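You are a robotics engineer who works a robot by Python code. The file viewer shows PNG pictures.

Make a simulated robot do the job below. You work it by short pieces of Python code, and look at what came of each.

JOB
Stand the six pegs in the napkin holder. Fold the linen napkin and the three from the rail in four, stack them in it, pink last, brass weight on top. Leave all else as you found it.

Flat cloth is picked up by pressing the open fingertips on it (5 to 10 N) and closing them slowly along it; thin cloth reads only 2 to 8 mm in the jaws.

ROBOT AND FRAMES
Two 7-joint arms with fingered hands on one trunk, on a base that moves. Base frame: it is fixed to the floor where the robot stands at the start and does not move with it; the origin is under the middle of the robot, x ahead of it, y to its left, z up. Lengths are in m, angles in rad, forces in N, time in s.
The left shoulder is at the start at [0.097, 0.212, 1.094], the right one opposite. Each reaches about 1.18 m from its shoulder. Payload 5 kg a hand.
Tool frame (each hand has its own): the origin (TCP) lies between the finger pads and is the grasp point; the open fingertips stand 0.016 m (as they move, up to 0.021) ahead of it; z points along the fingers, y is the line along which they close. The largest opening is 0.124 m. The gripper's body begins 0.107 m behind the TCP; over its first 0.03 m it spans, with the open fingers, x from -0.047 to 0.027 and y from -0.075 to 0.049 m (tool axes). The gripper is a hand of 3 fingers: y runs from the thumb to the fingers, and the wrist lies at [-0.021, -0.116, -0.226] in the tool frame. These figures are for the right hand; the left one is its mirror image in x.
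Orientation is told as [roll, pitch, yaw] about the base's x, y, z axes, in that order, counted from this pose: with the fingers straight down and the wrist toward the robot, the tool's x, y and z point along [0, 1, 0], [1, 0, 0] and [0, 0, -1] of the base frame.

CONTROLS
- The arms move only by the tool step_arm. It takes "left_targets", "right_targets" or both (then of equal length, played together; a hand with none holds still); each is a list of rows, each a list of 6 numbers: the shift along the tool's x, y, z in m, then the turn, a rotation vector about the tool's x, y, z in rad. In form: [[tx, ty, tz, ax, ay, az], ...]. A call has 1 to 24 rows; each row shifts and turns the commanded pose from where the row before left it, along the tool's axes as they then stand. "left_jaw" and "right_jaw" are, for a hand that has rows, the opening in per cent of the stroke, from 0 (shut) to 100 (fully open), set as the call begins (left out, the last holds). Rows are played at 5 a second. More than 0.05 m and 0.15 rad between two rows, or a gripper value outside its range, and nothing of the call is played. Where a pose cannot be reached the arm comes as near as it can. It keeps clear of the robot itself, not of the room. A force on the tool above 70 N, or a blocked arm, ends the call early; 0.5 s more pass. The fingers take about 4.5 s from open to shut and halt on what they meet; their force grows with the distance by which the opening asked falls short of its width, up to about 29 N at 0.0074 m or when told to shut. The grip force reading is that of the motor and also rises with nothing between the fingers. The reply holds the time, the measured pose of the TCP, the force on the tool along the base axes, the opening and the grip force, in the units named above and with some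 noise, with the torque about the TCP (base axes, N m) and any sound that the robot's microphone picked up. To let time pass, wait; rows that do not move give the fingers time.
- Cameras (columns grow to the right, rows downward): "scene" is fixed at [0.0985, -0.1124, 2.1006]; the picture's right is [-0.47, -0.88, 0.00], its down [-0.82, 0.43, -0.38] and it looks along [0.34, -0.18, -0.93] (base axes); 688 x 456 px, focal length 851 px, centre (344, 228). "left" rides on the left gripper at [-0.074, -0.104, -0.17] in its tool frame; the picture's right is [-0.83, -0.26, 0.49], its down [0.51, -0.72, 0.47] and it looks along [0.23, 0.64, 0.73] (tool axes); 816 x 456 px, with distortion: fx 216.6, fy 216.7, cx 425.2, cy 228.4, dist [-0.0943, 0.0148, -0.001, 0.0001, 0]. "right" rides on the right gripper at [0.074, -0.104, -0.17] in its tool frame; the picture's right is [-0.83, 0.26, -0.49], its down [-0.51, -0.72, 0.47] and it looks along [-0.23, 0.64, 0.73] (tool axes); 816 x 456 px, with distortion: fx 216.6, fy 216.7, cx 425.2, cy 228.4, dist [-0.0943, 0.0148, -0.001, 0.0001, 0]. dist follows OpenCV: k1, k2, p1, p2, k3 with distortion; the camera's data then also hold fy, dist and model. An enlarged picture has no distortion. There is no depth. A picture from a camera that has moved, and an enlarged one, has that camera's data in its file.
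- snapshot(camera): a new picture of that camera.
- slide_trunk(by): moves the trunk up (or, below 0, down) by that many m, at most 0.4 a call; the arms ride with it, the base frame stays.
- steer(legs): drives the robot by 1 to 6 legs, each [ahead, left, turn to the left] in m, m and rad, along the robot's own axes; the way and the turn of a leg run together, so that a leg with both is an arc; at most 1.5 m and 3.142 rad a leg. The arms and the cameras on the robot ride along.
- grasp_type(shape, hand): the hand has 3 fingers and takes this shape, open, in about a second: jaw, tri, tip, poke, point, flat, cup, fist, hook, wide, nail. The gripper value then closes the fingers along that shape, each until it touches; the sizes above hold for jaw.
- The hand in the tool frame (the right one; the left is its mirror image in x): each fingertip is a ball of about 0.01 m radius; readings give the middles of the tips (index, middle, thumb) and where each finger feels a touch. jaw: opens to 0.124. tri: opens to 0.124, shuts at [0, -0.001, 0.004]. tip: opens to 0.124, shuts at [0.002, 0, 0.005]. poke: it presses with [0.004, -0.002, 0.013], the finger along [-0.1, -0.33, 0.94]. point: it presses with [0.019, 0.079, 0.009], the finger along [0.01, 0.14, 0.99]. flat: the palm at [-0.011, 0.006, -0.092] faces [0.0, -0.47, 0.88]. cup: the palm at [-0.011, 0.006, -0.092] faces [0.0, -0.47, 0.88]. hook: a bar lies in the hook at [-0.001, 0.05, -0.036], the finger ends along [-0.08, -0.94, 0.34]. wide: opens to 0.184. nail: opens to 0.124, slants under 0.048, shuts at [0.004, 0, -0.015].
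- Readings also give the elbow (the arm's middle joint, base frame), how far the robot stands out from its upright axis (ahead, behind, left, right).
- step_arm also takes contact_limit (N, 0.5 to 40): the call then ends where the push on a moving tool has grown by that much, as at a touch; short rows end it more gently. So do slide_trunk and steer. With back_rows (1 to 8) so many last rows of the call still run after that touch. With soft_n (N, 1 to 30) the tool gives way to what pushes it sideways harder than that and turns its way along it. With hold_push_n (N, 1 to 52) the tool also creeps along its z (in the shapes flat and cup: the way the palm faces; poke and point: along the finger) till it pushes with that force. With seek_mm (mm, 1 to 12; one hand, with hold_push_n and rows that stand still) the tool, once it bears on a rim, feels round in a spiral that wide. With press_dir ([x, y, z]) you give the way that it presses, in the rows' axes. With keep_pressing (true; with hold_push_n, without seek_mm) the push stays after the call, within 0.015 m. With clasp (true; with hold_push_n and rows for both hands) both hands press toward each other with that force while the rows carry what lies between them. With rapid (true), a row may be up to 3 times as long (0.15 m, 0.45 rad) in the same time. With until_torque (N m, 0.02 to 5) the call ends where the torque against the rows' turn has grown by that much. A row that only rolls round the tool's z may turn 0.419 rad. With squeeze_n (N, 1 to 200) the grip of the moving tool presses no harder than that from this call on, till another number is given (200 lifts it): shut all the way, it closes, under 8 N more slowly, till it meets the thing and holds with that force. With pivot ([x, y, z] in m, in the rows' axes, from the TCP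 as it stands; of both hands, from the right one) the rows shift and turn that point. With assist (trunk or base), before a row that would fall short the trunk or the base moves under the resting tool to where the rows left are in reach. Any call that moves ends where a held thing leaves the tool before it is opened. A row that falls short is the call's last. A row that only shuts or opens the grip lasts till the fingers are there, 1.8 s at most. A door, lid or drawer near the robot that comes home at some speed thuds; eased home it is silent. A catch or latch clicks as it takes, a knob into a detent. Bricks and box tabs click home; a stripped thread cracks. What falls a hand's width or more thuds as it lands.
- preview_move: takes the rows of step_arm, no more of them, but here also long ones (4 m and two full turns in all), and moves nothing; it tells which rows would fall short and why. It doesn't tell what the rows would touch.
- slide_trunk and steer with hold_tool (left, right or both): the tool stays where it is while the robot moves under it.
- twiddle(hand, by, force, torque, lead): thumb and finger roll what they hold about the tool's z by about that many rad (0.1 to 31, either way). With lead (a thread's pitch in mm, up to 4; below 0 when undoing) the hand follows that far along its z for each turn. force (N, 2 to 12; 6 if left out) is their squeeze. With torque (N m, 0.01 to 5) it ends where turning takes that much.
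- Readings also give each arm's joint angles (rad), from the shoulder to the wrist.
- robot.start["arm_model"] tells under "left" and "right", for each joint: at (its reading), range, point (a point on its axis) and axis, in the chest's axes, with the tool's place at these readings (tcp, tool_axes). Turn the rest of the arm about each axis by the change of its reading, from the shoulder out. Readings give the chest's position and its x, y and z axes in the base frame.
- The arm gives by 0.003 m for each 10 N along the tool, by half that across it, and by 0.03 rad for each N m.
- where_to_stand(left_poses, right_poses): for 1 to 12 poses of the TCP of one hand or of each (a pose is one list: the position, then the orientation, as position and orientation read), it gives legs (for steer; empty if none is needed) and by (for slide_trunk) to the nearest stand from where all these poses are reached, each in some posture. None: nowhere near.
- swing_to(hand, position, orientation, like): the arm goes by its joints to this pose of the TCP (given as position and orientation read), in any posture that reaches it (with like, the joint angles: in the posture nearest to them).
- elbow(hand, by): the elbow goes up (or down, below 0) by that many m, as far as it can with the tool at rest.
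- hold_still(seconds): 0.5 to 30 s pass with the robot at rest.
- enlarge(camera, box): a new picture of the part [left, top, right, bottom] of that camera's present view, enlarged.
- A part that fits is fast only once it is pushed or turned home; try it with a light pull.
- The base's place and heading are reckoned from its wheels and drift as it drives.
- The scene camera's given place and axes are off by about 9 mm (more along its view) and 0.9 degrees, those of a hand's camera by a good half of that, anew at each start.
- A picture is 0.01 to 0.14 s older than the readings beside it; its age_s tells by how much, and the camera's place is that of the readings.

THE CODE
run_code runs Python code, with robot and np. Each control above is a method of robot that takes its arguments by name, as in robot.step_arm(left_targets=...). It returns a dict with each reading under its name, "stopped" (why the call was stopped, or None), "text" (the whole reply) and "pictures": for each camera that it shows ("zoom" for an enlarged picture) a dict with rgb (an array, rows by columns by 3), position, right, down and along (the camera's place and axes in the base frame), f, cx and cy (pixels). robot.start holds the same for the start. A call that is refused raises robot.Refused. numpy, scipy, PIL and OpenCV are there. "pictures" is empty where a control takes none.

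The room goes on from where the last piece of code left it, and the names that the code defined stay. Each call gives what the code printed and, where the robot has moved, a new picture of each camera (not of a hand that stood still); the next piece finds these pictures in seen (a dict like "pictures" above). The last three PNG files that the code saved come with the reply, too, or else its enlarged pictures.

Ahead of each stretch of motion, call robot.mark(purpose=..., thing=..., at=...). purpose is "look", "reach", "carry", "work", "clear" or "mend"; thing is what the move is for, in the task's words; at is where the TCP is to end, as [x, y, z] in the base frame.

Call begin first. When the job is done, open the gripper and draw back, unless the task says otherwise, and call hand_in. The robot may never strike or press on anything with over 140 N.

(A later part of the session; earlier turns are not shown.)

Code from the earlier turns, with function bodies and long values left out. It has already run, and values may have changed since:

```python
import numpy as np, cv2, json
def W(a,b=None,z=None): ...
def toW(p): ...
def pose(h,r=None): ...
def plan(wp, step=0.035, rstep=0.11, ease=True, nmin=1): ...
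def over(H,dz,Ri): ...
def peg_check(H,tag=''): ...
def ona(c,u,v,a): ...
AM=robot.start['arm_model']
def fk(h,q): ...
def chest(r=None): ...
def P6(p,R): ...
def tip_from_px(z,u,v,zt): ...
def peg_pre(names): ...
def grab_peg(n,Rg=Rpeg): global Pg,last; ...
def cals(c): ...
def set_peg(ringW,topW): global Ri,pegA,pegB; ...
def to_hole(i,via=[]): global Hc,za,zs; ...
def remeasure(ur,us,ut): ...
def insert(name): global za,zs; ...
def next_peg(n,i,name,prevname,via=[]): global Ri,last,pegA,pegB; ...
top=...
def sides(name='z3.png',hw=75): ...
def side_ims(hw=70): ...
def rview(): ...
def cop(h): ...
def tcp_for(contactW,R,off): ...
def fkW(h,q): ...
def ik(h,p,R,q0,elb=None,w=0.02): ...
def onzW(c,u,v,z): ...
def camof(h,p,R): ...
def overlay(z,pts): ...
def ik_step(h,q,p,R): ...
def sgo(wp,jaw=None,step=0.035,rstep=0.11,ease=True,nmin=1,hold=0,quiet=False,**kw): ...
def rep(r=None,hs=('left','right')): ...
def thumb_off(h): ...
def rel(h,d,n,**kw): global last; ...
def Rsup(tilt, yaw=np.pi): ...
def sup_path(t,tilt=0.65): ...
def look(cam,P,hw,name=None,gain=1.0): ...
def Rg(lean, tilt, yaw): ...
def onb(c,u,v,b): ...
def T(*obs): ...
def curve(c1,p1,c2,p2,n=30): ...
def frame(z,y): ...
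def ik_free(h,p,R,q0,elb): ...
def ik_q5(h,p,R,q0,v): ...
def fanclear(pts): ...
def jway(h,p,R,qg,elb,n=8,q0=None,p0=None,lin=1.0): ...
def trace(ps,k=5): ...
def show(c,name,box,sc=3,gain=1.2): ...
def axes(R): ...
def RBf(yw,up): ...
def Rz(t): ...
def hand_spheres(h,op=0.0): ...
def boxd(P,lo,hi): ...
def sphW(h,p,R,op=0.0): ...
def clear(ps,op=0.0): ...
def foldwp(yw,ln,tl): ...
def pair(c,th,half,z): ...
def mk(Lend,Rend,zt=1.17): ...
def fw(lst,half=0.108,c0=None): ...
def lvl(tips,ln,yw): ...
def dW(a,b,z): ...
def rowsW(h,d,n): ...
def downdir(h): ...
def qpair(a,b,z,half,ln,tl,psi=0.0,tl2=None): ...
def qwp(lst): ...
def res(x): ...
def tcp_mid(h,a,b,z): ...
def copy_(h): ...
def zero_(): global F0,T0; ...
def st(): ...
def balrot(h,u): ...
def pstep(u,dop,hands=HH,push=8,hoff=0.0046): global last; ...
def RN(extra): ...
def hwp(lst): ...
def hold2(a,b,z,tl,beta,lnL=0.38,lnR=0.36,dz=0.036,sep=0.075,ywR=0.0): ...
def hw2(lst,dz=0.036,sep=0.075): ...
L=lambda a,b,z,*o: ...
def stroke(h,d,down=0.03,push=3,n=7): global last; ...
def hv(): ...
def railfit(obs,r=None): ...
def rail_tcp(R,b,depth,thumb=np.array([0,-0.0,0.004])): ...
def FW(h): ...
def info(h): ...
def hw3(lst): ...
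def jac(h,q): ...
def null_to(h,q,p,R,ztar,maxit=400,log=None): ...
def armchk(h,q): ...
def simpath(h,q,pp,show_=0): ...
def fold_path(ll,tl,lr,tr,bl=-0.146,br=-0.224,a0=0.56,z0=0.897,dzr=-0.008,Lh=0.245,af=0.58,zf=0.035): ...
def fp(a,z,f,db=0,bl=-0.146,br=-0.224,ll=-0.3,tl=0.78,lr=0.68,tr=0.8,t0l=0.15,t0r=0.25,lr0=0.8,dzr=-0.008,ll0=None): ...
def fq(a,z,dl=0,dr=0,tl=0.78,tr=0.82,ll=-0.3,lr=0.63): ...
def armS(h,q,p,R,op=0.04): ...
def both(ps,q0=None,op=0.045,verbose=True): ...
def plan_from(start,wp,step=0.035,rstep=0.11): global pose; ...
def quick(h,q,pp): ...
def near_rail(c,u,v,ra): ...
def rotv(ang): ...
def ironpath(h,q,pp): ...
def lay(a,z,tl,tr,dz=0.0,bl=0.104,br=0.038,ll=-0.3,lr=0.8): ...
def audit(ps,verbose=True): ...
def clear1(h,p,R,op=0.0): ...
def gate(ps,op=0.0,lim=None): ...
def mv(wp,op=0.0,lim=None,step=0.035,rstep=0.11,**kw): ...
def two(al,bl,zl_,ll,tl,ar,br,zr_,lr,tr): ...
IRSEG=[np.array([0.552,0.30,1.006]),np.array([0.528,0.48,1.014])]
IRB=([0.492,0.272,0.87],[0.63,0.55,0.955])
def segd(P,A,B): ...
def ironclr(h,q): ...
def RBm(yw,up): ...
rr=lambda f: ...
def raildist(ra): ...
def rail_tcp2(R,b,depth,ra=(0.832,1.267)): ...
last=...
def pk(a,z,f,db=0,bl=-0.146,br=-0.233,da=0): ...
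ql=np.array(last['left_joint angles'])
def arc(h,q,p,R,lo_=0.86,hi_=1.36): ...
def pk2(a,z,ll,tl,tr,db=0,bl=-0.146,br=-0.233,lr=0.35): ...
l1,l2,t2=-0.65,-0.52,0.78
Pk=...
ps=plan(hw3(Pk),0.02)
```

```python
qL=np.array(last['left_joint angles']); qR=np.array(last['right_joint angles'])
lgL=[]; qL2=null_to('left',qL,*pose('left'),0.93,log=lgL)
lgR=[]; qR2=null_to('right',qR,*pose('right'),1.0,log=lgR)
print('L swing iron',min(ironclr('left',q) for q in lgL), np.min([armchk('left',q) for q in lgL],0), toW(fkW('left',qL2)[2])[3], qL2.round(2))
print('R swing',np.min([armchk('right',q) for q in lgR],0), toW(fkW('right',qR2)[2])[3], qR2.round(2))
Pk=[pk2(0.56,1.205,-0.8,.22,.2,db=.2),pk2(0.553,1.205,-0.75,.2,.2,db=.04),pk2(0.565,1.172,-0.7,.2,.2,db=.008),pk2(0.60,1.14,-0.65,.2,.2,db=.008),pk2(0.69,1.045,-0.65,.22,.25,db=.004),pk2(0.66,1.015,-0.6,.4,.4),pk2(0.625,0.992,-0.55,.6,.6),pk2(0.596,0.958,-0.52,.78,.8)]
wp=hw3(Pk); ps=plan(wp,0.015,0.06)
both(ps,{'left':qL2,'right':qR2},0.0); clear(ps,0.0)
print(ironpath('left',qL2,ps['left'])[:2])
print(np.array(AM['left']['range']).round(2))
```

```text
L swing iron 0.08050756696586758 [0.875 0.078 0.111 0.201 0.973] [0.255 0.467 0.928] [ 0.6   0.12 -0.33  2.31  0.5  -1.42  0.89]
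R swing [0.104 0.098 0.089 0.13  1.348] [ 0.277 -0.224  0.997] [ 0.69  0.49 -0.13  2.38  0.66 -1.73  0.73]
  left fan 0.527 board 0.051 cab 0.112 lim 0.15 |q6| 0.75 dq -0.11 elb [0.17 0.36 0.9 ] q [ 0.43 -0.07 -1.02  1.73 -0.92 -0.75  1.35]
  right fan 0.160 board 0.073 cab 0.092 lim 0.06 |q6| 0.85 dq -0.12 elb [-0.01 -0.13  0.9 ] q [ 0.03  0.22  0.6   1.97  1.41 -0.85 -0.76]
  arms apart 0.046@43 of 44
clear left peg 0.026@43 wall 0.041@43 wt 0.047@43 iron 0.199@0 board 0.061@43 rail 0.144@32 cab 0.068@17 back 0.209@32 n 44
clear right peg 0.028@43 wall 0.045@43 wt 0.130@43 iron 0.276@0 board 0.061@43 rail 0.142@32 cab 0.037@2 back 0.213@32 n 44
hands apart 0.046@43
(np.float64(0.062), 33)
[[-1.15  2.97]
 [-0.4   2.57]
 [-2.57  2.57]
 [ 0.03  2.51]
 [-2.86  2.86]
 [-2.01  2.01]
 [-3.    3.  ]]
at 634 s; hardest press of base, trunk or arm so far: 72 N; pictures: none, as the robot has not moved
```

```python
robot.mark(purpose='carry',thing='pink napkin',at=list(W(0.69,-0.19,1.045)))
last=robot.elbow(hand='right',by=-0.17); print(last['text'][:1500])
assert 'leant' not in last['text'] and not last['stopped']
st(); print(toW(np.array(last['right_elbow'])), np.round(last['right_joint angles'],2))
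last=robot.elbow(hand='left',by=-0.23)
print('leant' in last['text'], last['stopped'])
st(); print(toW(np.array(last['left_elbow'])), np.round(last['left_joint angles'],2))
```

```text
clock: 635.7
left_position: [0.6148, -0.1115, 1.1849]
left_orientation: [-0.852, -0.22, -0.405]
left_contact_force: [-1.4, -3.2, 0.3]
left_ft_torque: [-0.03, -0.02, -0.07]
left_opening: 0.0
left_gripper_force: 29.2
left_shape: jaw
left_fingertips: [[-0.0096, 0.0023, 0.0053], [0.0148, 0.0054, 0.0038], [0.0039, -0.0117, 0.0035]]
left_joint angles: [1.178, 0.773, -1.073, 2.314, 0.503, -0.963, 1.726]
left_elbow: [0.613, 0.5349, 1.1633]
right_position: [0.5802, -0.1925, 1.1853]
right_orientation: [0.351, -0.202, -0.405]
right_contact_force: [1.6, 3.8, -0.3]
right_ft_torque: [-0.05, 0.0, -0.11]
right_opening: 0.0
right_gripper_force: 29.4
right_shape: jaw
right_fingertips: [[0.0088, 0.0043, 0.0042], [-0.0157, 0.004, 0.0048], [-0.0026, -0.0108, 0.0035]]
right_joint angles: [0.703, 0.532, -0.154, 2.386, 0.675, -1.709, 0.768]
right_elbow: [0.1588, -0.33, 1.007]
trunk travel left (down, up): [-0.54, 0.024]
robot x, y, heading: [0.1024, 0.1818, -0.4]
stands out: [0.64, 0.26, 0.61, 0.54]
chest position: [0.1071, 0.1793, 1.3612]
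chest axes: [[0.9004, -0.3786, -0.2143], [0.3877, 0.9218, 0.0003], [0.1975, -0.0833, 0.9768]]
hardest press of base, trunk or arm so far: 72 N
stops so far: 3
   r [0.609 0.051 1.185] [-0.5  3.8 -0.1] [-0.343  0.55 ] open 0.0000 g 29.4 |   l [0.609 0.139 1.185] [-0.1 -3.8  0.4] [0.033 0.253] open 0.0000 g 29.2 |None
[ 0.275 -0.241  1.007] [ 0.7   0.53 -0.15  2.39  0.68 -1.71  0.77]
False None
   r [0.61  0.051 1.185] [-1.1  4.  -0.5] [-0.303  0.006] open 0.0000 g 29.0 |   l [0.61  0.14  1.185] [ 0.1 -4.2  0.5] [-0.032  0.178] open 0.0000 g 28.9 |None
[0.262 0.488 0.933] [ 0.61  0.17 -0.36  2.31  0.51 -1.39  0.94]
at 638 s; hardest press of base, trunk or arm so far: 72 N; pictures: scene
```

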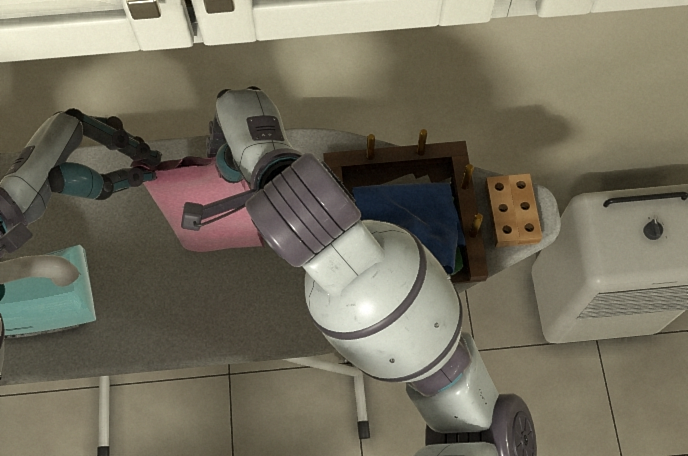

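```python
wp=hw3(Pk[:3]); ps=plan(wp,0.015,0.06)
ic=ironpath('left',np.array(last['left_joint angles']),ps['left']); print(ic[:2]); assert ic[0]>0.04
mv(wp,0.0,step=0.025,hold=2); st()
print(toW(np.array(last['left_elbow'])),toW(np.array(last['right_elbow'])),ironclr('left',np.array(last['left_joint angles'])))
look('left',W(0.56,-0.19,0.97),0.15,'z1.png',1.5); look('right',W(0.56,-0.19,0.97),0.15,'z2.png',1.7); look('scene',W(0.6,-0.19,0.95),0.16,'z3.png',1.5)
```

```text
(np.float64(0.091), 0)
clear left peg 0.186 wall 0.247 wt 0.254 iron 0.198 board 0.274 rail 0.181 cab 0.069 back 0.286
clear right peg 0.194 wall 0.252 wt 0.276 iron 0.275 board 0.278 rail 0.183 cab 0.037 back 0.291
arms apart 0.046
audit left fan 0.522 cab 0.087 limit 0.15 elbow end [0.31 0.29 0.97] q [ 0.76 -0.21 -0.86  2.03 -0.05 -1.51  1.15]
audit right fan 0.145 cab 0.061 limit 0.06 elbow end [ 0.13 -0.32  1.01] q [ 0.35  0.69  0.54  2.2   1.12 -1.62  0.29]
audit left iron 0.091 (now 0.089) board 0.058
audit right iron 0.404 (now 0.398) board 0.107
l W [ 0.564 -0.138  1.172] rpy [-0.699 -0.197 -0.005] F [-0.  -3.7  0.5] Tb -0.02 open 0.0 g 28.9 elb [0.41 0.39 1.05] t 641.8
r W [ 0.566 -0.226  1.171] rpy [ 0.353 -0.201 -0.001] F [ 0.1  4.7 -1.1] Tb -0.08 open 0.0 g 28.9 elb [ 0.13 -0.32  1.  ] t 641.8
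   r [ 0.566 -0.226  1.171] [-0.5  4.4 -0.9] [-0.108  0.043] open 0.0000 g 28.9 |   l [ 0.564 -0.138  1.172] [-0.2 -4.   0.6] [0.009 0.08 ] open 0.0000 g 28.9 |None
[0.413 0.385 1.049] [ 0.132 -0.32   1.005] 0.028011427852797782
Traceback (most recent call last):
  File "code259", line 5, in <module>
    look('left',W(0.56,-0.19,0.97),0.15,'z1.png',1.5); look('right',W(0.56,-0.19,0.97),0.15,'z2.png',1.7); look('scene',W(0.6,-0.19,0.95),0.16,'z3.png',1.5)
    ~~~~^^^^^^^^^^^^^^^^^^^^^^^^^^^^^^^^^^^^^^^^^^^^^
  File "code57", line 6, in look
    c=snap(cam) if cam!='scene' else S0['scene']; z=zoom_at(c,P,hw)
                                                    ~~~~~~~^^^^^^^^
  File "code5", line 36, in zoom_at
    return zoom(c['cam'],[u-hw,v-hh,u+hw,v+hh],name)
  File "code5", line 26, in zoom
    r=robot.enlarge(camera=cam,box=[int(round(x)) for x in box])
Refused: the box must be [left, top, right, bottom]
at 642 s; hardest press of base, trunk or arm so far: 72 N; pictures: scene, right, left
```

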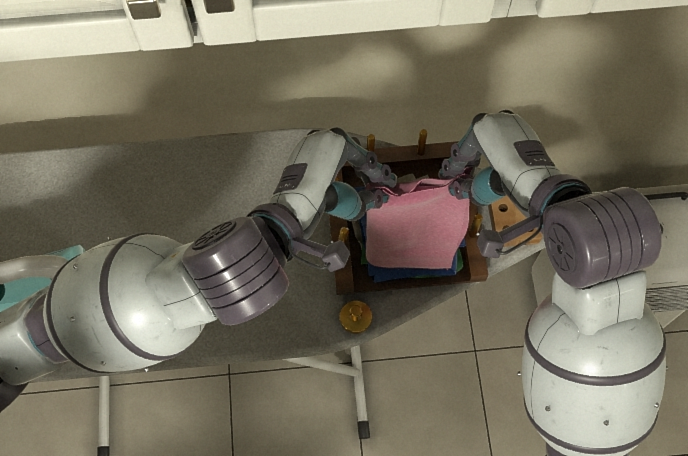

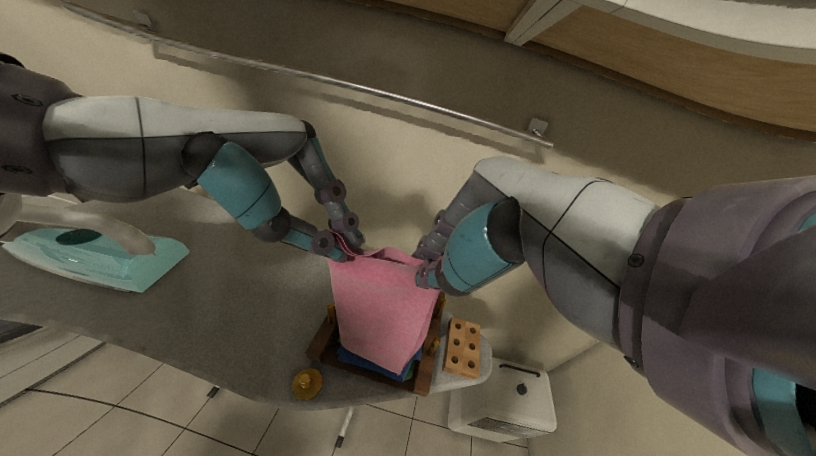

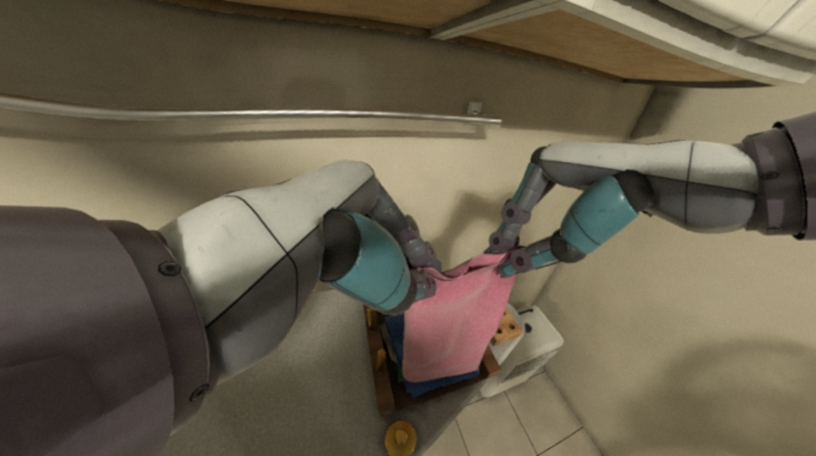

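```python
qL=np.array(last['left_joint angles']); print(qL.round(2))
for zt in (0.88,1.32):
    lg=[]; q2=null_to('left',qL,*pose('left'),zt,log=lg)
    for q in lg[::4]+[lg[-1]]:
        ps=plan(hw3(Pk[3:]),0.015,0.06)
        print(toW(fkW('left',q)[2])[3].round(3),'iron %.3f'%ironclr('left',q),np.round(armchk('left',q),3),q.round(2),ironpath('left',q,ps['left'])[:2])
    print()
cl=look('left',W(0.56,-0.19,0.97),70,'z1.png',1.5); cr=look('right',W(0.56,-0.19,0.97),70,'z2.png',1.7); cs=look('scene',W(0.6,-0.19,0.95),90,'z3.png',1.5)
```

```text
[ 1.05 -0.01 -1.08  2.03  0.14 -1.5   1.53]
[0.408 0.381 1.043] iron 0.032 [0.581 0.056 0.142 0.384 1.5  ] [ 1.04 -0.02 -1.07  2.03  0.13 -1.5   1.51] (np.float64(0.028), 12)
[0.388 0.365 1.024] iron 0.040 [0.581 0.043 0.142 0.349 1.508] [ 0.97 -0.05 -1.02  2.03  0.1  -1.51  1.44] (np.float64(0.034), 12)
[0.367 0.348 1.007] iron 0.050 [0.581 0.037 0.142 0.31  1.514] [ 0.91 -0.09 -0.98  2.03  0.06 -1.51  1.36] (np.float64(0.038), 12)
[0.345 0.329 0.992] iron 0.066 [0.581 0.04  0.142 0.269 1.517] [ 0.86 -0.13 -0.93  2.03  0.02 -1.52  1.28] (np.float64(0.042), 12)
[0.323 0.309 0.98 ] iron 0.086 [0.581 0.05  0.142 0.224 1.518] [ 0.8  -0.18 -0.89  2.03 -0.02 -1.52  1.21] (np.float64(0.049), 12)
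[0.299 0.288 0.97 ] iron 0.108 [0.581 0.066 0.142 0.178 1.515] [ 0.74 -0.22 -0.85  2.03 -0.05 -1.51  1.13] (np.float64(0.059), 12)
[0.275 0.266 0.964] iron 0.128 [0.581 0.085 0.142 0.129 1.509] [ 0.69 -0.27 -0.81  2.03 -0.09 -1.51  1.05] (np.float64(0.07), 12)
[0.251 0.244 0.96 ] iron 0.149 [0.581 0.107 0.142 0.078 1.501] [ 0.63 -0.32 -0.78  2.03 -0.13 -1.5   0.97] (np.float64(0.084), 12)
[0.233 0.227 0.959] iron 0.165 [0.581 0.124 0.142 0.038 1.492] [ 0.59 -0.36 -0.75  2.03 -0.16 -1.49  0.91] (np.float64(0.095), 12)

[0.418 0.389 1.054] iron 0.025 [0.581 0.065 0.142 0.401 1.495] [ 1.07 -0.   -1.09  2.03  0.15 -1.49  1.55] (np.float64(0.023), 3)
[0.436 0.403 1.076] iron 0.017 [0.581 0.086 0.142 0.432 1.482] [ 1.13  0.03 -1.14  2.03  0.18 -1.48  1.62] (np.float64(0.015), 6)
[0.452 0.415 1.1  ] iron 0.018 [0.581 0.11  0.142 0.459 1.467] [ 1.19  0.06 -1.19  2.03  0.22 -1.47  1.7 ] (np.float64(0.013), 11)
[0.467 0.426 1.126] iron 0.028 [0.581 0.136 0.142 0.479 1.45 ] [ 1.26  0.08 -1.25  2.03  0.25 -1.45  1.77] (np.float64(0.012), 14)
[0.481 0.435 1.152] iron 0.046 [0.581 0.162 0.137 0.479 1.43 ] [ 1.33  0.1  -1.3   2.03  0.28 -1.43  1.84] (np.float64(0.012), 17)
[0.492 0.443 1.18 ] iron 0.068 [0.581 0.19  0.124 0.479 1.409] [ 1.39  0.12 -1.36  2.03  0.31 -1.41  1.92] (np.float64(0.013), 19)
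[0.503 0.449 1.209] iron 0.095 [0.581 0.219 0.11  0.479 1.385] [ 1.46  0.13 -1.42  2.03  0.34 -1.39  1.99] (np.float64(0.015), 22)
[0.511 0.453 1.239] iron 0.123 [0.581 0.249 0.094 0.479 1.36 ] [ 1.53  0.14 -1.47  2.03  0.36 -1.36  2.06] (np.float64(0.023), 22)
[0.517 0.455 1.269] iron 0.153 [0.581 0.279 0.065 0.479 1.333] [ 1.6   0.14 -1.53  2.03  0.39 -1.33  2.13] (np.float64(0.037), 22)
[0.522 0.455 1.3  ] iron 0.183 [0.581 0.31  0.037 0.479 1.304] [ 1.67  0.14 -1.59  2.03  0.41 -1.3   2.2 ] (np.float64(0.045), 22)
[0.524 0.454 1.323] iron 0.206 [0.581 0.324 0.019 0.479 1.282] [ 1.72  0.14 -1.63  2.03  0.43 -1.28  2.25] (np.float64(0.054), 22)
at 643 s; hardest press of base, trunk or arm so far: 72 N; pictures: z1.png, z2.png, z3.png
```

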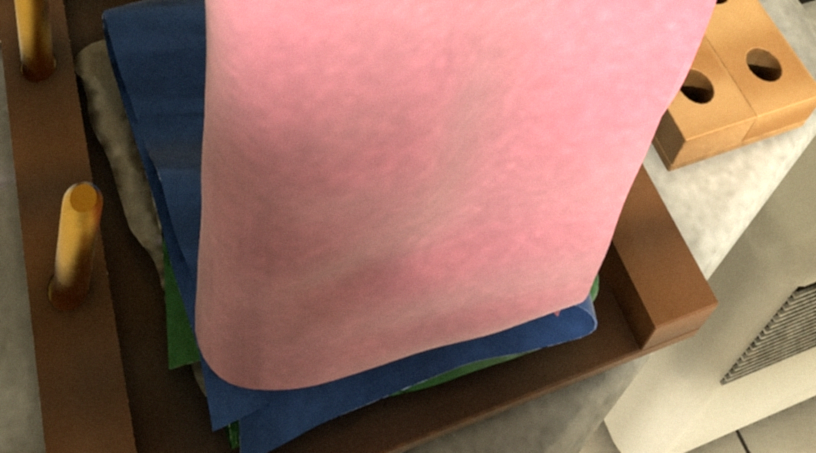

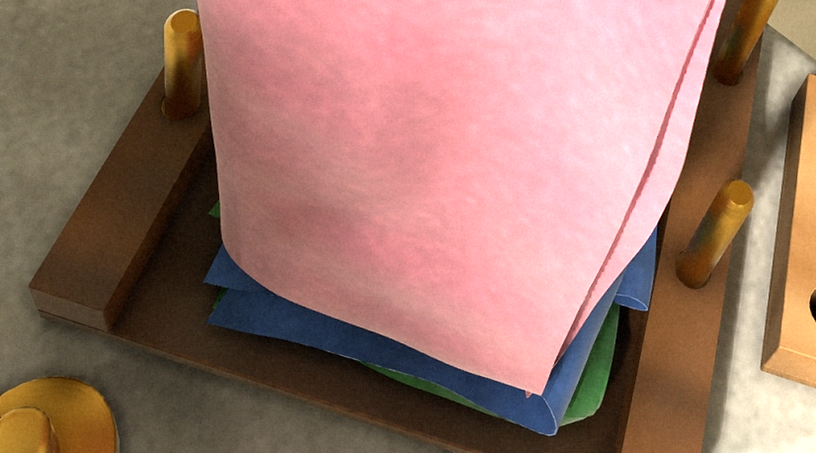

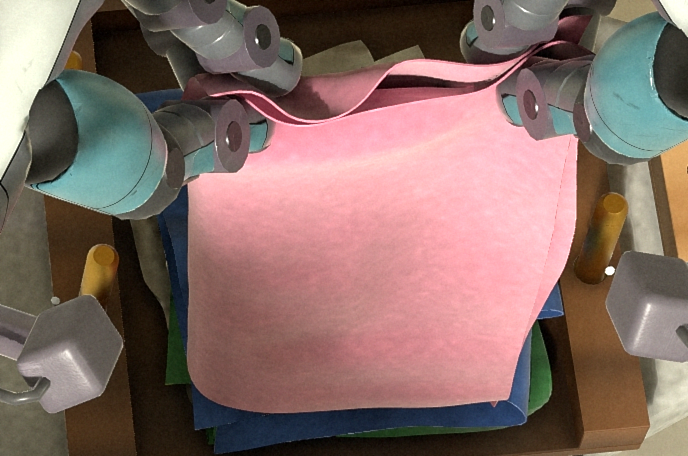

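```python
print(T((cl,586,298),(cr,542,393),(cs,509,401)))
print(T((cr,555,432),(cs,527,418),(cl,596,328)))
def fam(h,q,p,R):
    l1=[];l2=[]; null_to(h,q,p,R,0.5,log=l1); null_to(h,q,p,R,1.6,log=l2)
    return l1[::-1]+[q]+l2
q=np.array(last['left_joint angles'])
ps=plan(hw3(Pk[3:]),0.015,0.06)['left']
for i,(p,R) in enumerate(ps):
    q=ik_step('left',q,p,R)
    if i%3==2 or i==len(ps)-1:
        F=fam('left',q,p,R)
        print(i,toW(p).round(3),' '.join('%.2f/%.2f:%.3f'%(toW(fkW('left',x)[2])[3][2],x[1],ironclr('left',x)) for x in F[::7]))
print(IRB,IRSEG)
```

```text
(array([ 0.529, -0.244,  0.947]), [0.0006, 0.0025, 0.0029])
(array([ 0.528, -0.253,  0.926]), [0.0021, 0.0019, 0.0005])
2 [ 0.592 -0.138  1.147] 0.96/-0.36:0.157 0.96/-0.27:0.121 0.98/-0.18:0.091 1.00/-0.11:0.059 1.03/-0.04:0.039 1.06/0.02:0.021 1.10/0.07:0.017 1.15/0.10:0.040 1.19/0.13:0.080 1.24/0.14:0.128 1.30/0.14:0.180 1.35/0.13:0.216 1.40/0.11:0.243 1.45/0.07:0.270 1.50/0.02:0.292 1.55/-0.03:0.312 1.58/-0.10:0.331
5 [ 0.623 -0.139  1.116] 0.96/-0.34:0.142 0.96/-0.25:0.108 0.97/-0.16:0.081 0.99/-0.09:0.060 1.02/-0.02:0.039 1.06/0.04:0.021 1.10/0.08:0.015 1.14/0.12:0.035 1.19/0.14:0.073 1.24/0.15:0.119 1.29/0.14:0.164 1.34/0.13:0.194 1.39/0.10:0.219 1.44/0.06:0.245 1.48/0.01:0.266 1.52/-0.05:0.285 1.56/-0.12:0.303
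8 [ 0.654 -0.14   1.083] 0.95/-0.32:0.124 0.96/-0.23:0.095 0.97/-0.15:0.069 0.99/-0.07:0.054 1.02/-0.01:0.039 1.05/0.05:0.022 1.09/0.09:0.013 1.13/0.12:0.030 1.18/0.14:0.064 1.22/0.15:0.108 1.27/0.14:0.142 1.32/0.12:0.168 1.37/0.09:0.193 1.42/0.05:0.218 1.46/-0.01:0.237 1.50/-0.07:0.256
11 [ 0.684 -0.142  1.051] 0.95/-0.33:0.110 0.96/-0.23:0.083 0.97/-0.15:0.060 0.99/-0.07:0.044 1.01/-0.01:0.037 1.04/0.05:0.026 1.08/0.09:0.013 1.12/0.12:0.023 1.16/0.14:0.052 1.21/0.14:0.089 1.25/0.13:0.116 1.30/0.11:0.141 1.34/0.08:0.165 1.39/0.04:0.188 1.43/-0.02:0.208 1.47/-0.08:0.226
14 [ 0.667 -0.145  1.022] 0.93/-0.28:0.122 0.94/-0.20:0.093 0.95/-0.12:0.067 0.97/-0.05:0.047 0.99/0.01:0.037 1.02/0.06:0.033 1.06/0.09:0.017 1.10/0.11:0.014 1.14/0.12:0.034 1.18/0.12:0.064 1.23/0.10:0.089 1.28/0.08:0.116 1.32/0.04:0.140 1.37/-0.02:0.165 1.41/-0.08:0.188 1.45/-0.15:0.207
17 [ 0.637 -0.146  1.   ] 0.91/-0.23:0.142 0.92/-0.15:0.118 0.93/-0.08:0.093 0.94/-0.02:0.067 0.97/0.03:0.047 1.00/0.06:0.036 1.03/0.09:0.032 1.07/0.10:0.013 1.11/0.10:0.019 1.15/0.09:0.046 1.20/0.07:0.066 1.25/0.03:0.092 1.29/-0.02:0.120 1.34/-0.08:0.145 1.38/-0.15:0.171 1.42/-0.23:0.195
20 [ 0.609 -0.146  0.973] 0.90/-0.18:0.168 0.90/-0.11:0.143 0.91/-0.05:0.119 0.93/0.00:0.096 0.95/0.04:0.070 0.97/0.07:0.048 1.01/0.09:0.035 1.04/0.09:0.024 1.08/0.08:0.013 1.12/0.06:0.028 1.17/0.03:0.049 1.21/-0.01:0.068 1.25/-0.07:0.094 1.30/-0.13:0.122 1.34/-0.21:0.149 1.37/-0.29:0.175
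22 [ 0.596 -0.146  0.958] 0.89/-0.15:0.178 0.90/-0.08:0.154 0.91/-0.03:0.129 0.92/0.02:0.105 0.94/0.06:0.079 0.97/0.08:0.056 1.00/0.09:0.038 1.04/0.09:0.029 1.07/0.07:0.014 1.11/0.04:0.024 1.15/0.01:0.043 1.20/-0.04:0.063 1.24/-0.10:0.086 1.28/-0.17:0.113 1.31/-0.25:0.142 1.35/-0.33:0.168
([0.492, 0.272, 0.87], [0.63, 0.55, 0.955]) [array([0.552, 0.3  , 1.006]), array([0.528, 0.48 , 1.014])]
at 643 s; hardest press of base, trunk or arm so far: 72 N; pictures: none, as the robot has not moved
```

```python
q0=np.array(last['left_joint angles'])
for ll in (-0.65,-0.55,-0.45,-0.35):
  for tl in (0.2,0.4):
    o=[]
    for (a,z,t) in [(0.60,1.14,tl),(0.69,1.045,tl),(0.66,1.015,max(tl,.4)),(0.625,0.992,.6),(0.596,0.958,.78)]:
        p,R=W(a,-0.146,z),Rg(ll,t,0); q=q0.copy()
        for pp in plan({'left':[(p,R)]},0.02,0.08)['left']: q=ik_step('left',q,*pp)
        F=fam('left',q,p,R); c=[ironclr('left',x) for x in F]; i=int(np.argmin(c))
        o.append('%.3f@%.2f'%(c[i],toW(fkW('left',F[i])[2])[3][2]))
    print(ll,tl,o)
cs2=look('scene',W(0.5,0.3,1.0),120,'z1.png',1.4); cr2=look('right',W(0.52,0.33,1.0),90,'z2.png',1.6)
```

```text
-0.65 0.2 ['0.016@1.08', '0.013@1.08', '0.011@1.08', '0.011@1.08', '0.012@1.08']
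-0.65 0.4 ['0.014@1.08', '0.012@1.08', '0.011@1.08', '0.011@1.08', '0.012@1.08']
-0.55 0.2 ['0.021@1.09', '0.016@1.08', '0.013@1.08', '0.012@1.08', '0.013@1.08']
-0.55 0.4 ['0.018@1.09', '0.014@1.08', '0.013@1.08', '0.012@1.08', '0.013@1.08']
-0.45 0.2 ['0.026@1.09', '0.020@1.09', '0.016@1.08', '0.015@1.08', '0.016@1.08']
-0.45 0.4 ['0.023@1.09', '0.017@1.08', '0.016@1.08', '0.015@1.08', '0.016@1.08']
-0.35 0.2 ['0.033@1.10', '0.025@1.09', '0.020@1.08', '0.018@1.08', '0.020@1.08']
-0.35 0.4 ['0.029@1.09', '0.022@1.09', '0.020@1.08', '0.018@1.08', '0.020@1.08']
at 643 s; hardest press of base, trunk or arm so far: 72 N; pictures: z1.png, z2.png
```

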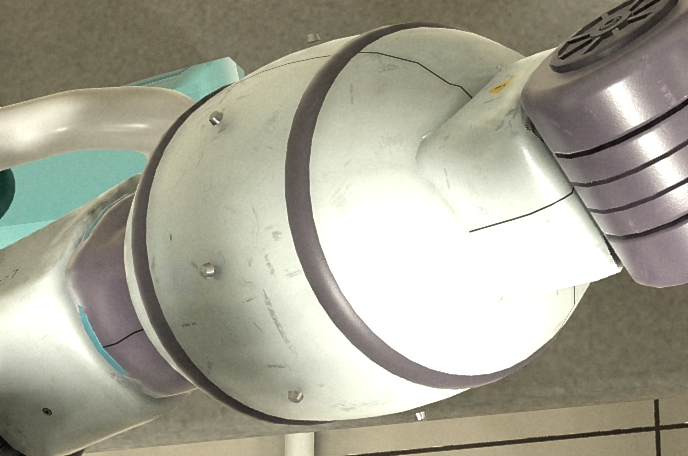

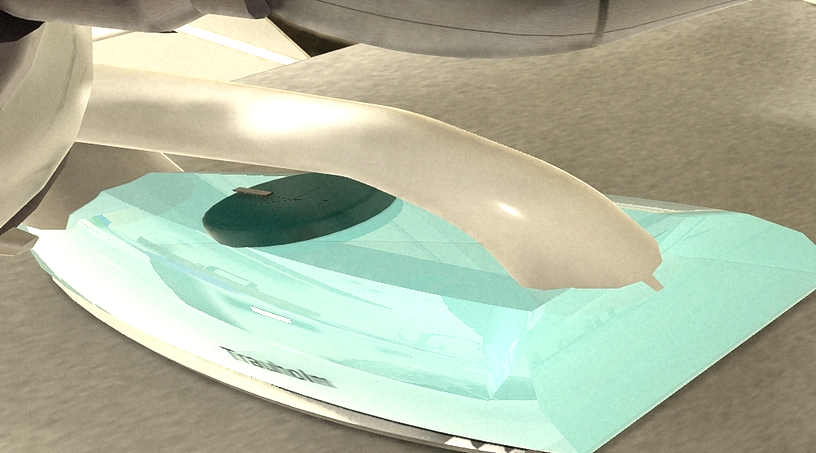

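```python
robot.mark(purpose='work',thing='pink napkin',at=list(W(0.596,-0.19,0.958)))
P2=[pk2(0.598,1.138,-0.6,.2,.2,db=.007),pk2(0.685,1.045,-0.55,.22,.25,db=.005)]
wp=hw3(P2); ps=plan(wp,0.015,0.06)
ic=ironpath('left',np.array(last['left_joint angles']),ps['left']); print(ic[:2]); assert ic[0]>0.02
mv(wp,0.0,lim={'iron':0.02},step=0.02,hold=1); st()
print(toW(np.array(last['left_elbow'])),toW(np.array(last['right_elbow'])),ironclr('left',np.array(last['left_joint angles'])),np.round(last['left_joint angles'],2))
cl=look('left',W(0.6,-0.19,0.95),95,'z1.png',1.5); cr=look('right',W(0.6,-0.19,0.95),95,'z2.png',1.7); cs=look('scene',W(0.62,-0.19,0.95),100,'z3.png',1.5)
```

```text
(np.float64(0.024), 5)
clear left peg 0.069 wall 0.123 wt 0.206 iron 0.282 board 0.148 rail 0.145 cab 0.091 back 0.211
clear right peg 0.071 wall 0.125 wt 0.239 iron 0.492 board 0.151 rail 0.145 cab 0.069 back 0.214
arms apart 0.046
audit left fan 0.519 cab 0.112 limit 0.39 elbow end [0.42 0.4  1.05] q [ 1.06  0.02 -1.14  1.69  0.11 -1.24  1.46]
audit right fan 0.157 cab 0.093 limit 0.32 elbow end [ 0.16 -0.27  0.97] q [ 0.4   0.57  0.34  1.91  0.95 -1.33  0.06]
audit left iron 0.024 (now 0.028) board 0.061
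audit right iron 0.516 (now 0.563) board 0.126
l W [ 0.685 -0.142  1.045] rpy [-0.553 -0.225  0.003] F [-0.6 -6.9  0.8] Tb -0.01 open 0.0 g 29.0 elb [0.41 0.39 1.05] t 645.3
r W [ 0.684 -0.228  1.045] rpy [ 0.349 -0.246  0.003] F [ 0.7  7.5 -1.1] Tb -0.02 open 0.0 g 28.9 elb [ 0.15 -0.27  0.97] t 645.3
   r [ 0.684 -0.228  1.045] [ 0.2  7.2 -0.9] [-0.023  0.111] open 0.0000 g 28.9 |   l [ 0.685 -0.142  1.045] [-0.7 -7.1  0.9] [0.006 0.094] open 0.0000 g 29.0 |None
[0.413 0.395 1.049] [ 0.155 -0.271  0.973] 0.02693483941403571 [ 1.05  0.01 -1.14  1.69  0.1  -1.24  1.46]
at 646 s; hardest press of base, trunk or arm so far: 72 N; pictures: scene, right, left, z1.png, z2.png, z3.png
```

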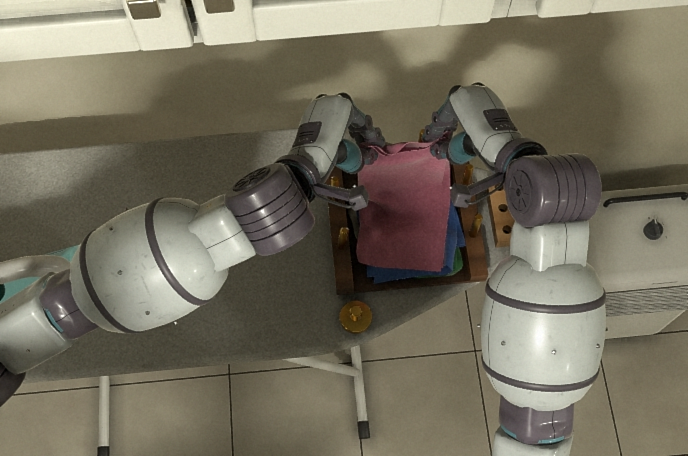

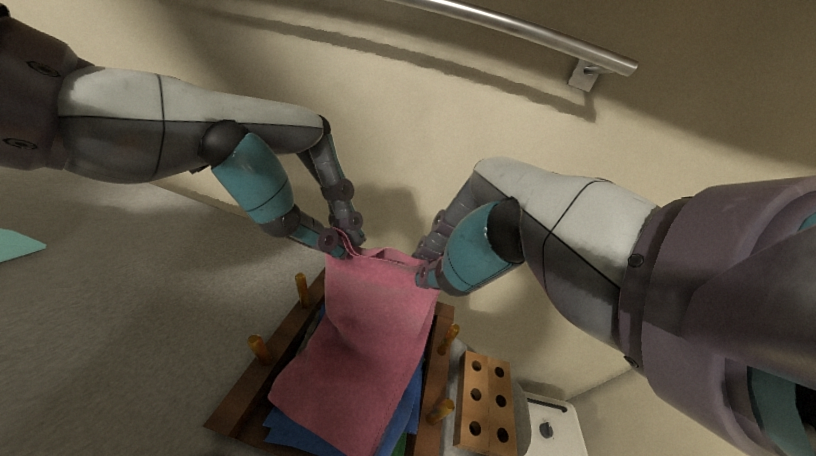

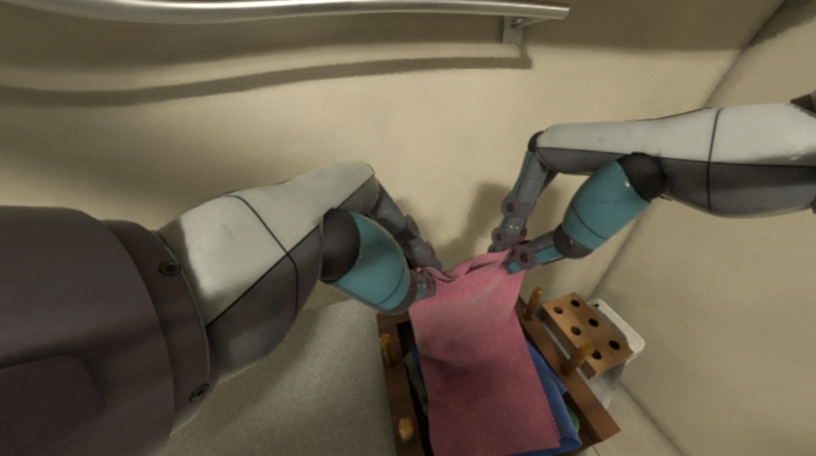

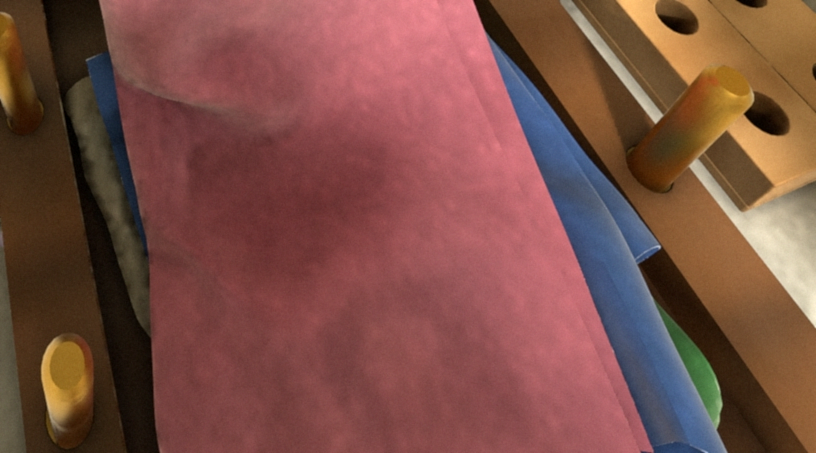

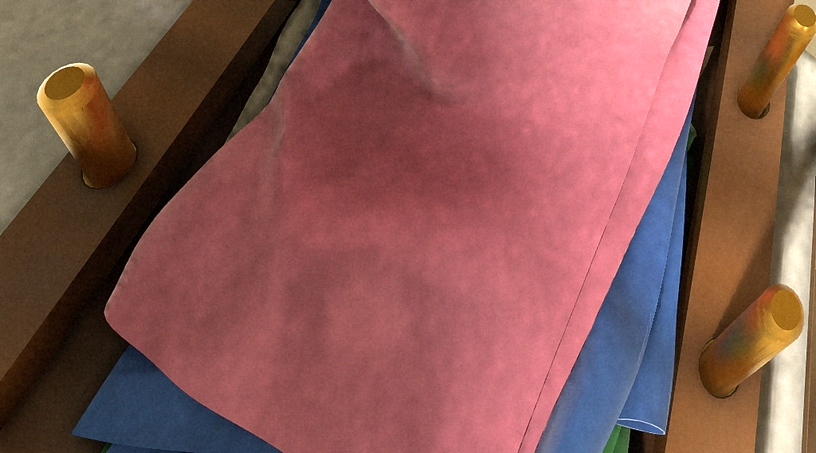

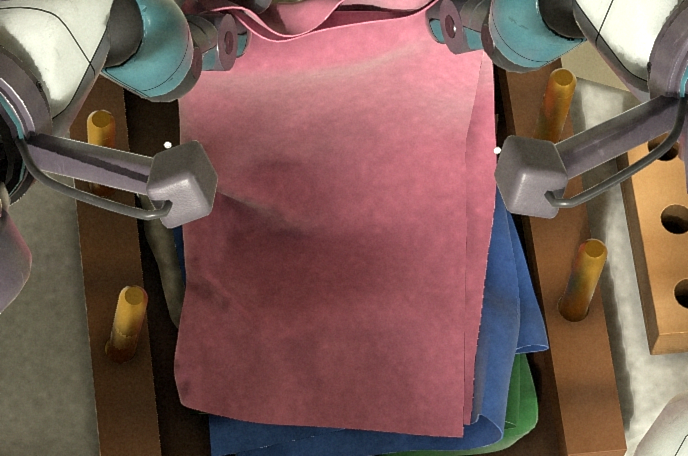

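```python
for u,v in [(462,436),(183,404),(300,421),(478,300),(185,270)]:
    print((u,v),[onzW(cs,u,v,z).round(3) for z in (0.92,0.93)])
c=top('scene',(0.625,-0.19),(0.13,0.13),z=0.925,res=0.00035,name='z1.png',gain=1.7)
c=top('right',(0.625,-0.19),(0.13,0.13),z=0.925,res=0.00035,name='z2.png',gain=1.9)
c=top('left',(0.625,-0.19),(0.13,0.13),z=0.925,res=0.00035,name='z3.png',gain=1.7)
```

```text
(462, 436) [array([ 0.533, -0.232,  0.92 ]), array([ 0.53 , -0.231,  0.93 ])]
(183, 404) [array([ 0.557, -0.116,  0.92 ]), array([ 0.553, -0.115,  0.93 ])]
(300, 421) [array([ 0.545, -0.165,  0.92 ]), array([ 0.542, -0.164,  0.93 ])]
(478, 300) [array([ 0.594, -0.247,  0.92 ]), array([ 0.59 , -0.245,  0.93 ])]
(185, 270) [array([ 0.618, -0.122,  0.92 ]), array([ 0.614, -0.121,  0.93 ])]
at 646 s; hardest press of base, trunk or arm so far: 72 N; pictures: z1.png, z2.png, z3.png
```

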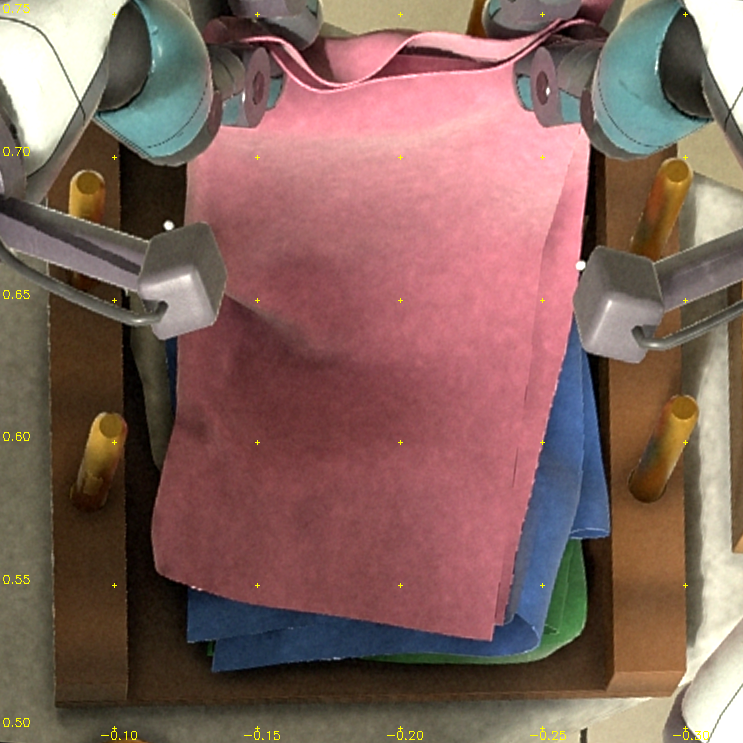

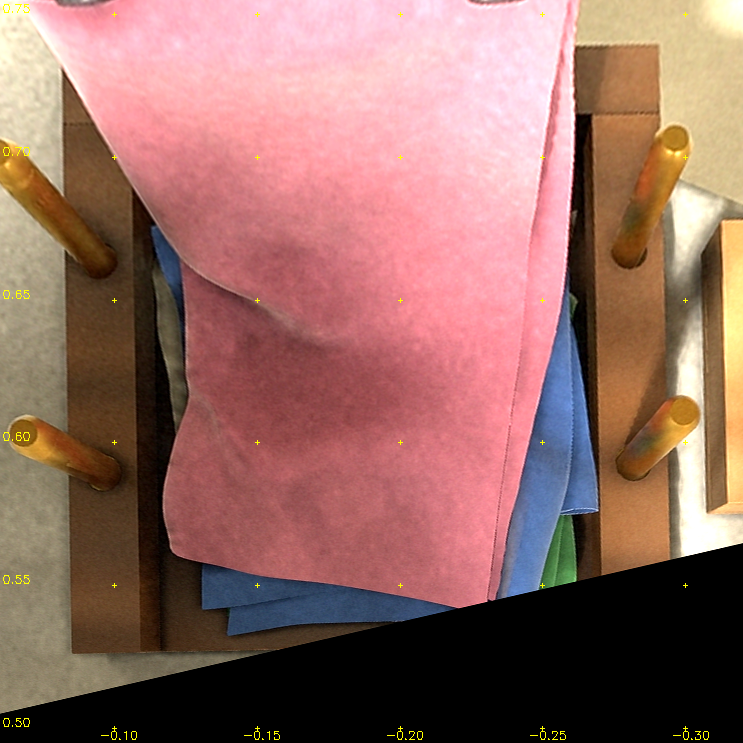

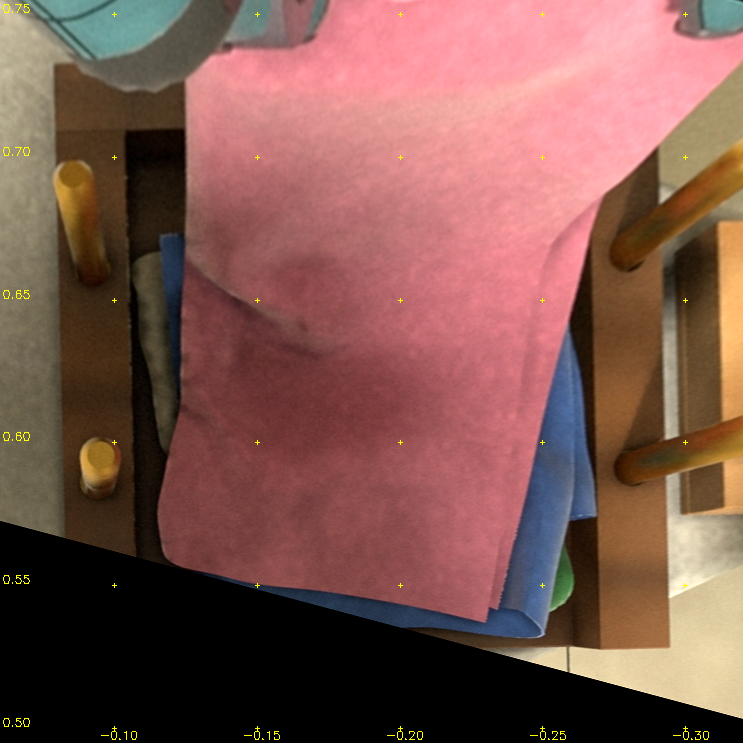

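```python
P3=[two(0.662,-0.140,1.015,-0.52,.4,0.657,-0.224,1.015,0.35,.4),two(0.630,-0.137,0.992,-0.5,.6,0.620,-0.220,0.992,0.35,.6),two(0.602,-0.135,0.960,-0.48,.78,0.587,-0.217,0.960,0.35,.8)]
wp=hw3(P3); ps=plan(wp,0.015,0.06)
ic=ironpath('left',np.array(last['left_joint angles']),ps['left']); print(ic[:2]); assert ic[0]>0.02
clear({h:ps[h][-1:] for h in ps},0.04)
mv(wp,0.0,step=0.02,rstep=0.08,hold=1); st()
print(toW(np.array(last['left_elbow'])),toW(np.array(last['right_elbow'])),ironclr('left',np.array(last['left_joint angles'])),np.round(last['left_joint angles'],2))
cl=look('left',W(0.6,-0.19,0.94),130,'z1.png',1.5); cr=look('right',W(0.6,-0.19,0.94),130,'z2.png',1.7); cs=look('scene',W(0.62,-0.19,0.93),100,'z3.png',1.5)
```

```text
(np.float64(0.028), 0)
clear left peg 0.026@0 wall 0.032@0 wt 0.050@0 iron 0.251@0 board 0.049@0 rail 0.313@0 cab 0.309@0 back 0.298@0 n 1
clear right peg 0.048@0 wall 0.050@0 wt 0.108@0 iron 0.469@0 board 0.049@0 rail 0.325@0 cab 0.312@0 back 0.314@0 n 1
hands apart 0.035@0
clear left peg 0.017 wall 0.040 wt 0.053 iron 0.251 board 0.063 rail 0.154 cab 0.170 back 0.216
clear right peg 0.041 wall 0.056 wt 0.115 iron 0.468 board 0.063 rail 0.155 cab 0.156 back 0.220
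arms apart 0.035
audit left fan 0.469 cab 0.164 limit 0.42 elbow end [0.34 0.43 0.98] q [ 0.85  0.09 -1.43  1.74 -0.76 -1.15  1.7 ]
audit right fan 0.206 cab 0.150 limit 0.48 elbow end [-0.03 -0.14  0.9 ] q [-0.03  0.25  0.56  2.01  1.41 -0.79 -0.73]
audit left iron 0.028 (now 0.027) board 0.031
audit right iron 0.505 (now 0.517) board 0.079
l W [ 0.602 -0.134  0.96 ] rpy [-0.475 -0.771 -0.007] F [-1.5 -6.3  0.5] Tb 0.04 open 0.0 g 28.7 elb [0.34 0.43 0.98] t 647.9
r W [ 0.588 -0.217  0.959] rpy [ 0.349 -0.797 -0.002] F [ 2.1  6.9 -0.7] Tb -0.01 open 0.0 g 29.5 elb [-0.03 -0.14  0.9 ] t 647.9
   r [ 0.589 -0.217  0.959] [ 1.6  6.5 -0.5] [0.041 0.057] open 0.0000 g 29.5 |   l [ 0.602 -0.134  0.96 ] [-1.7 -6.6  0.6] [-0.037  0.18 ] open 0.0000 g 28.7 |None
[0.34  0.429 0.976] [-0.029 -0.137  0.902] 0.04918662241284638 [ 0.86  0.09 -1.44  1.75 -0.74 -1.16  1.7 ]
at 648 s; hardest press of base, trunk or arm so far: 72 N; pictures: scene, right, left, z1.png, z2.png, z3.png
```

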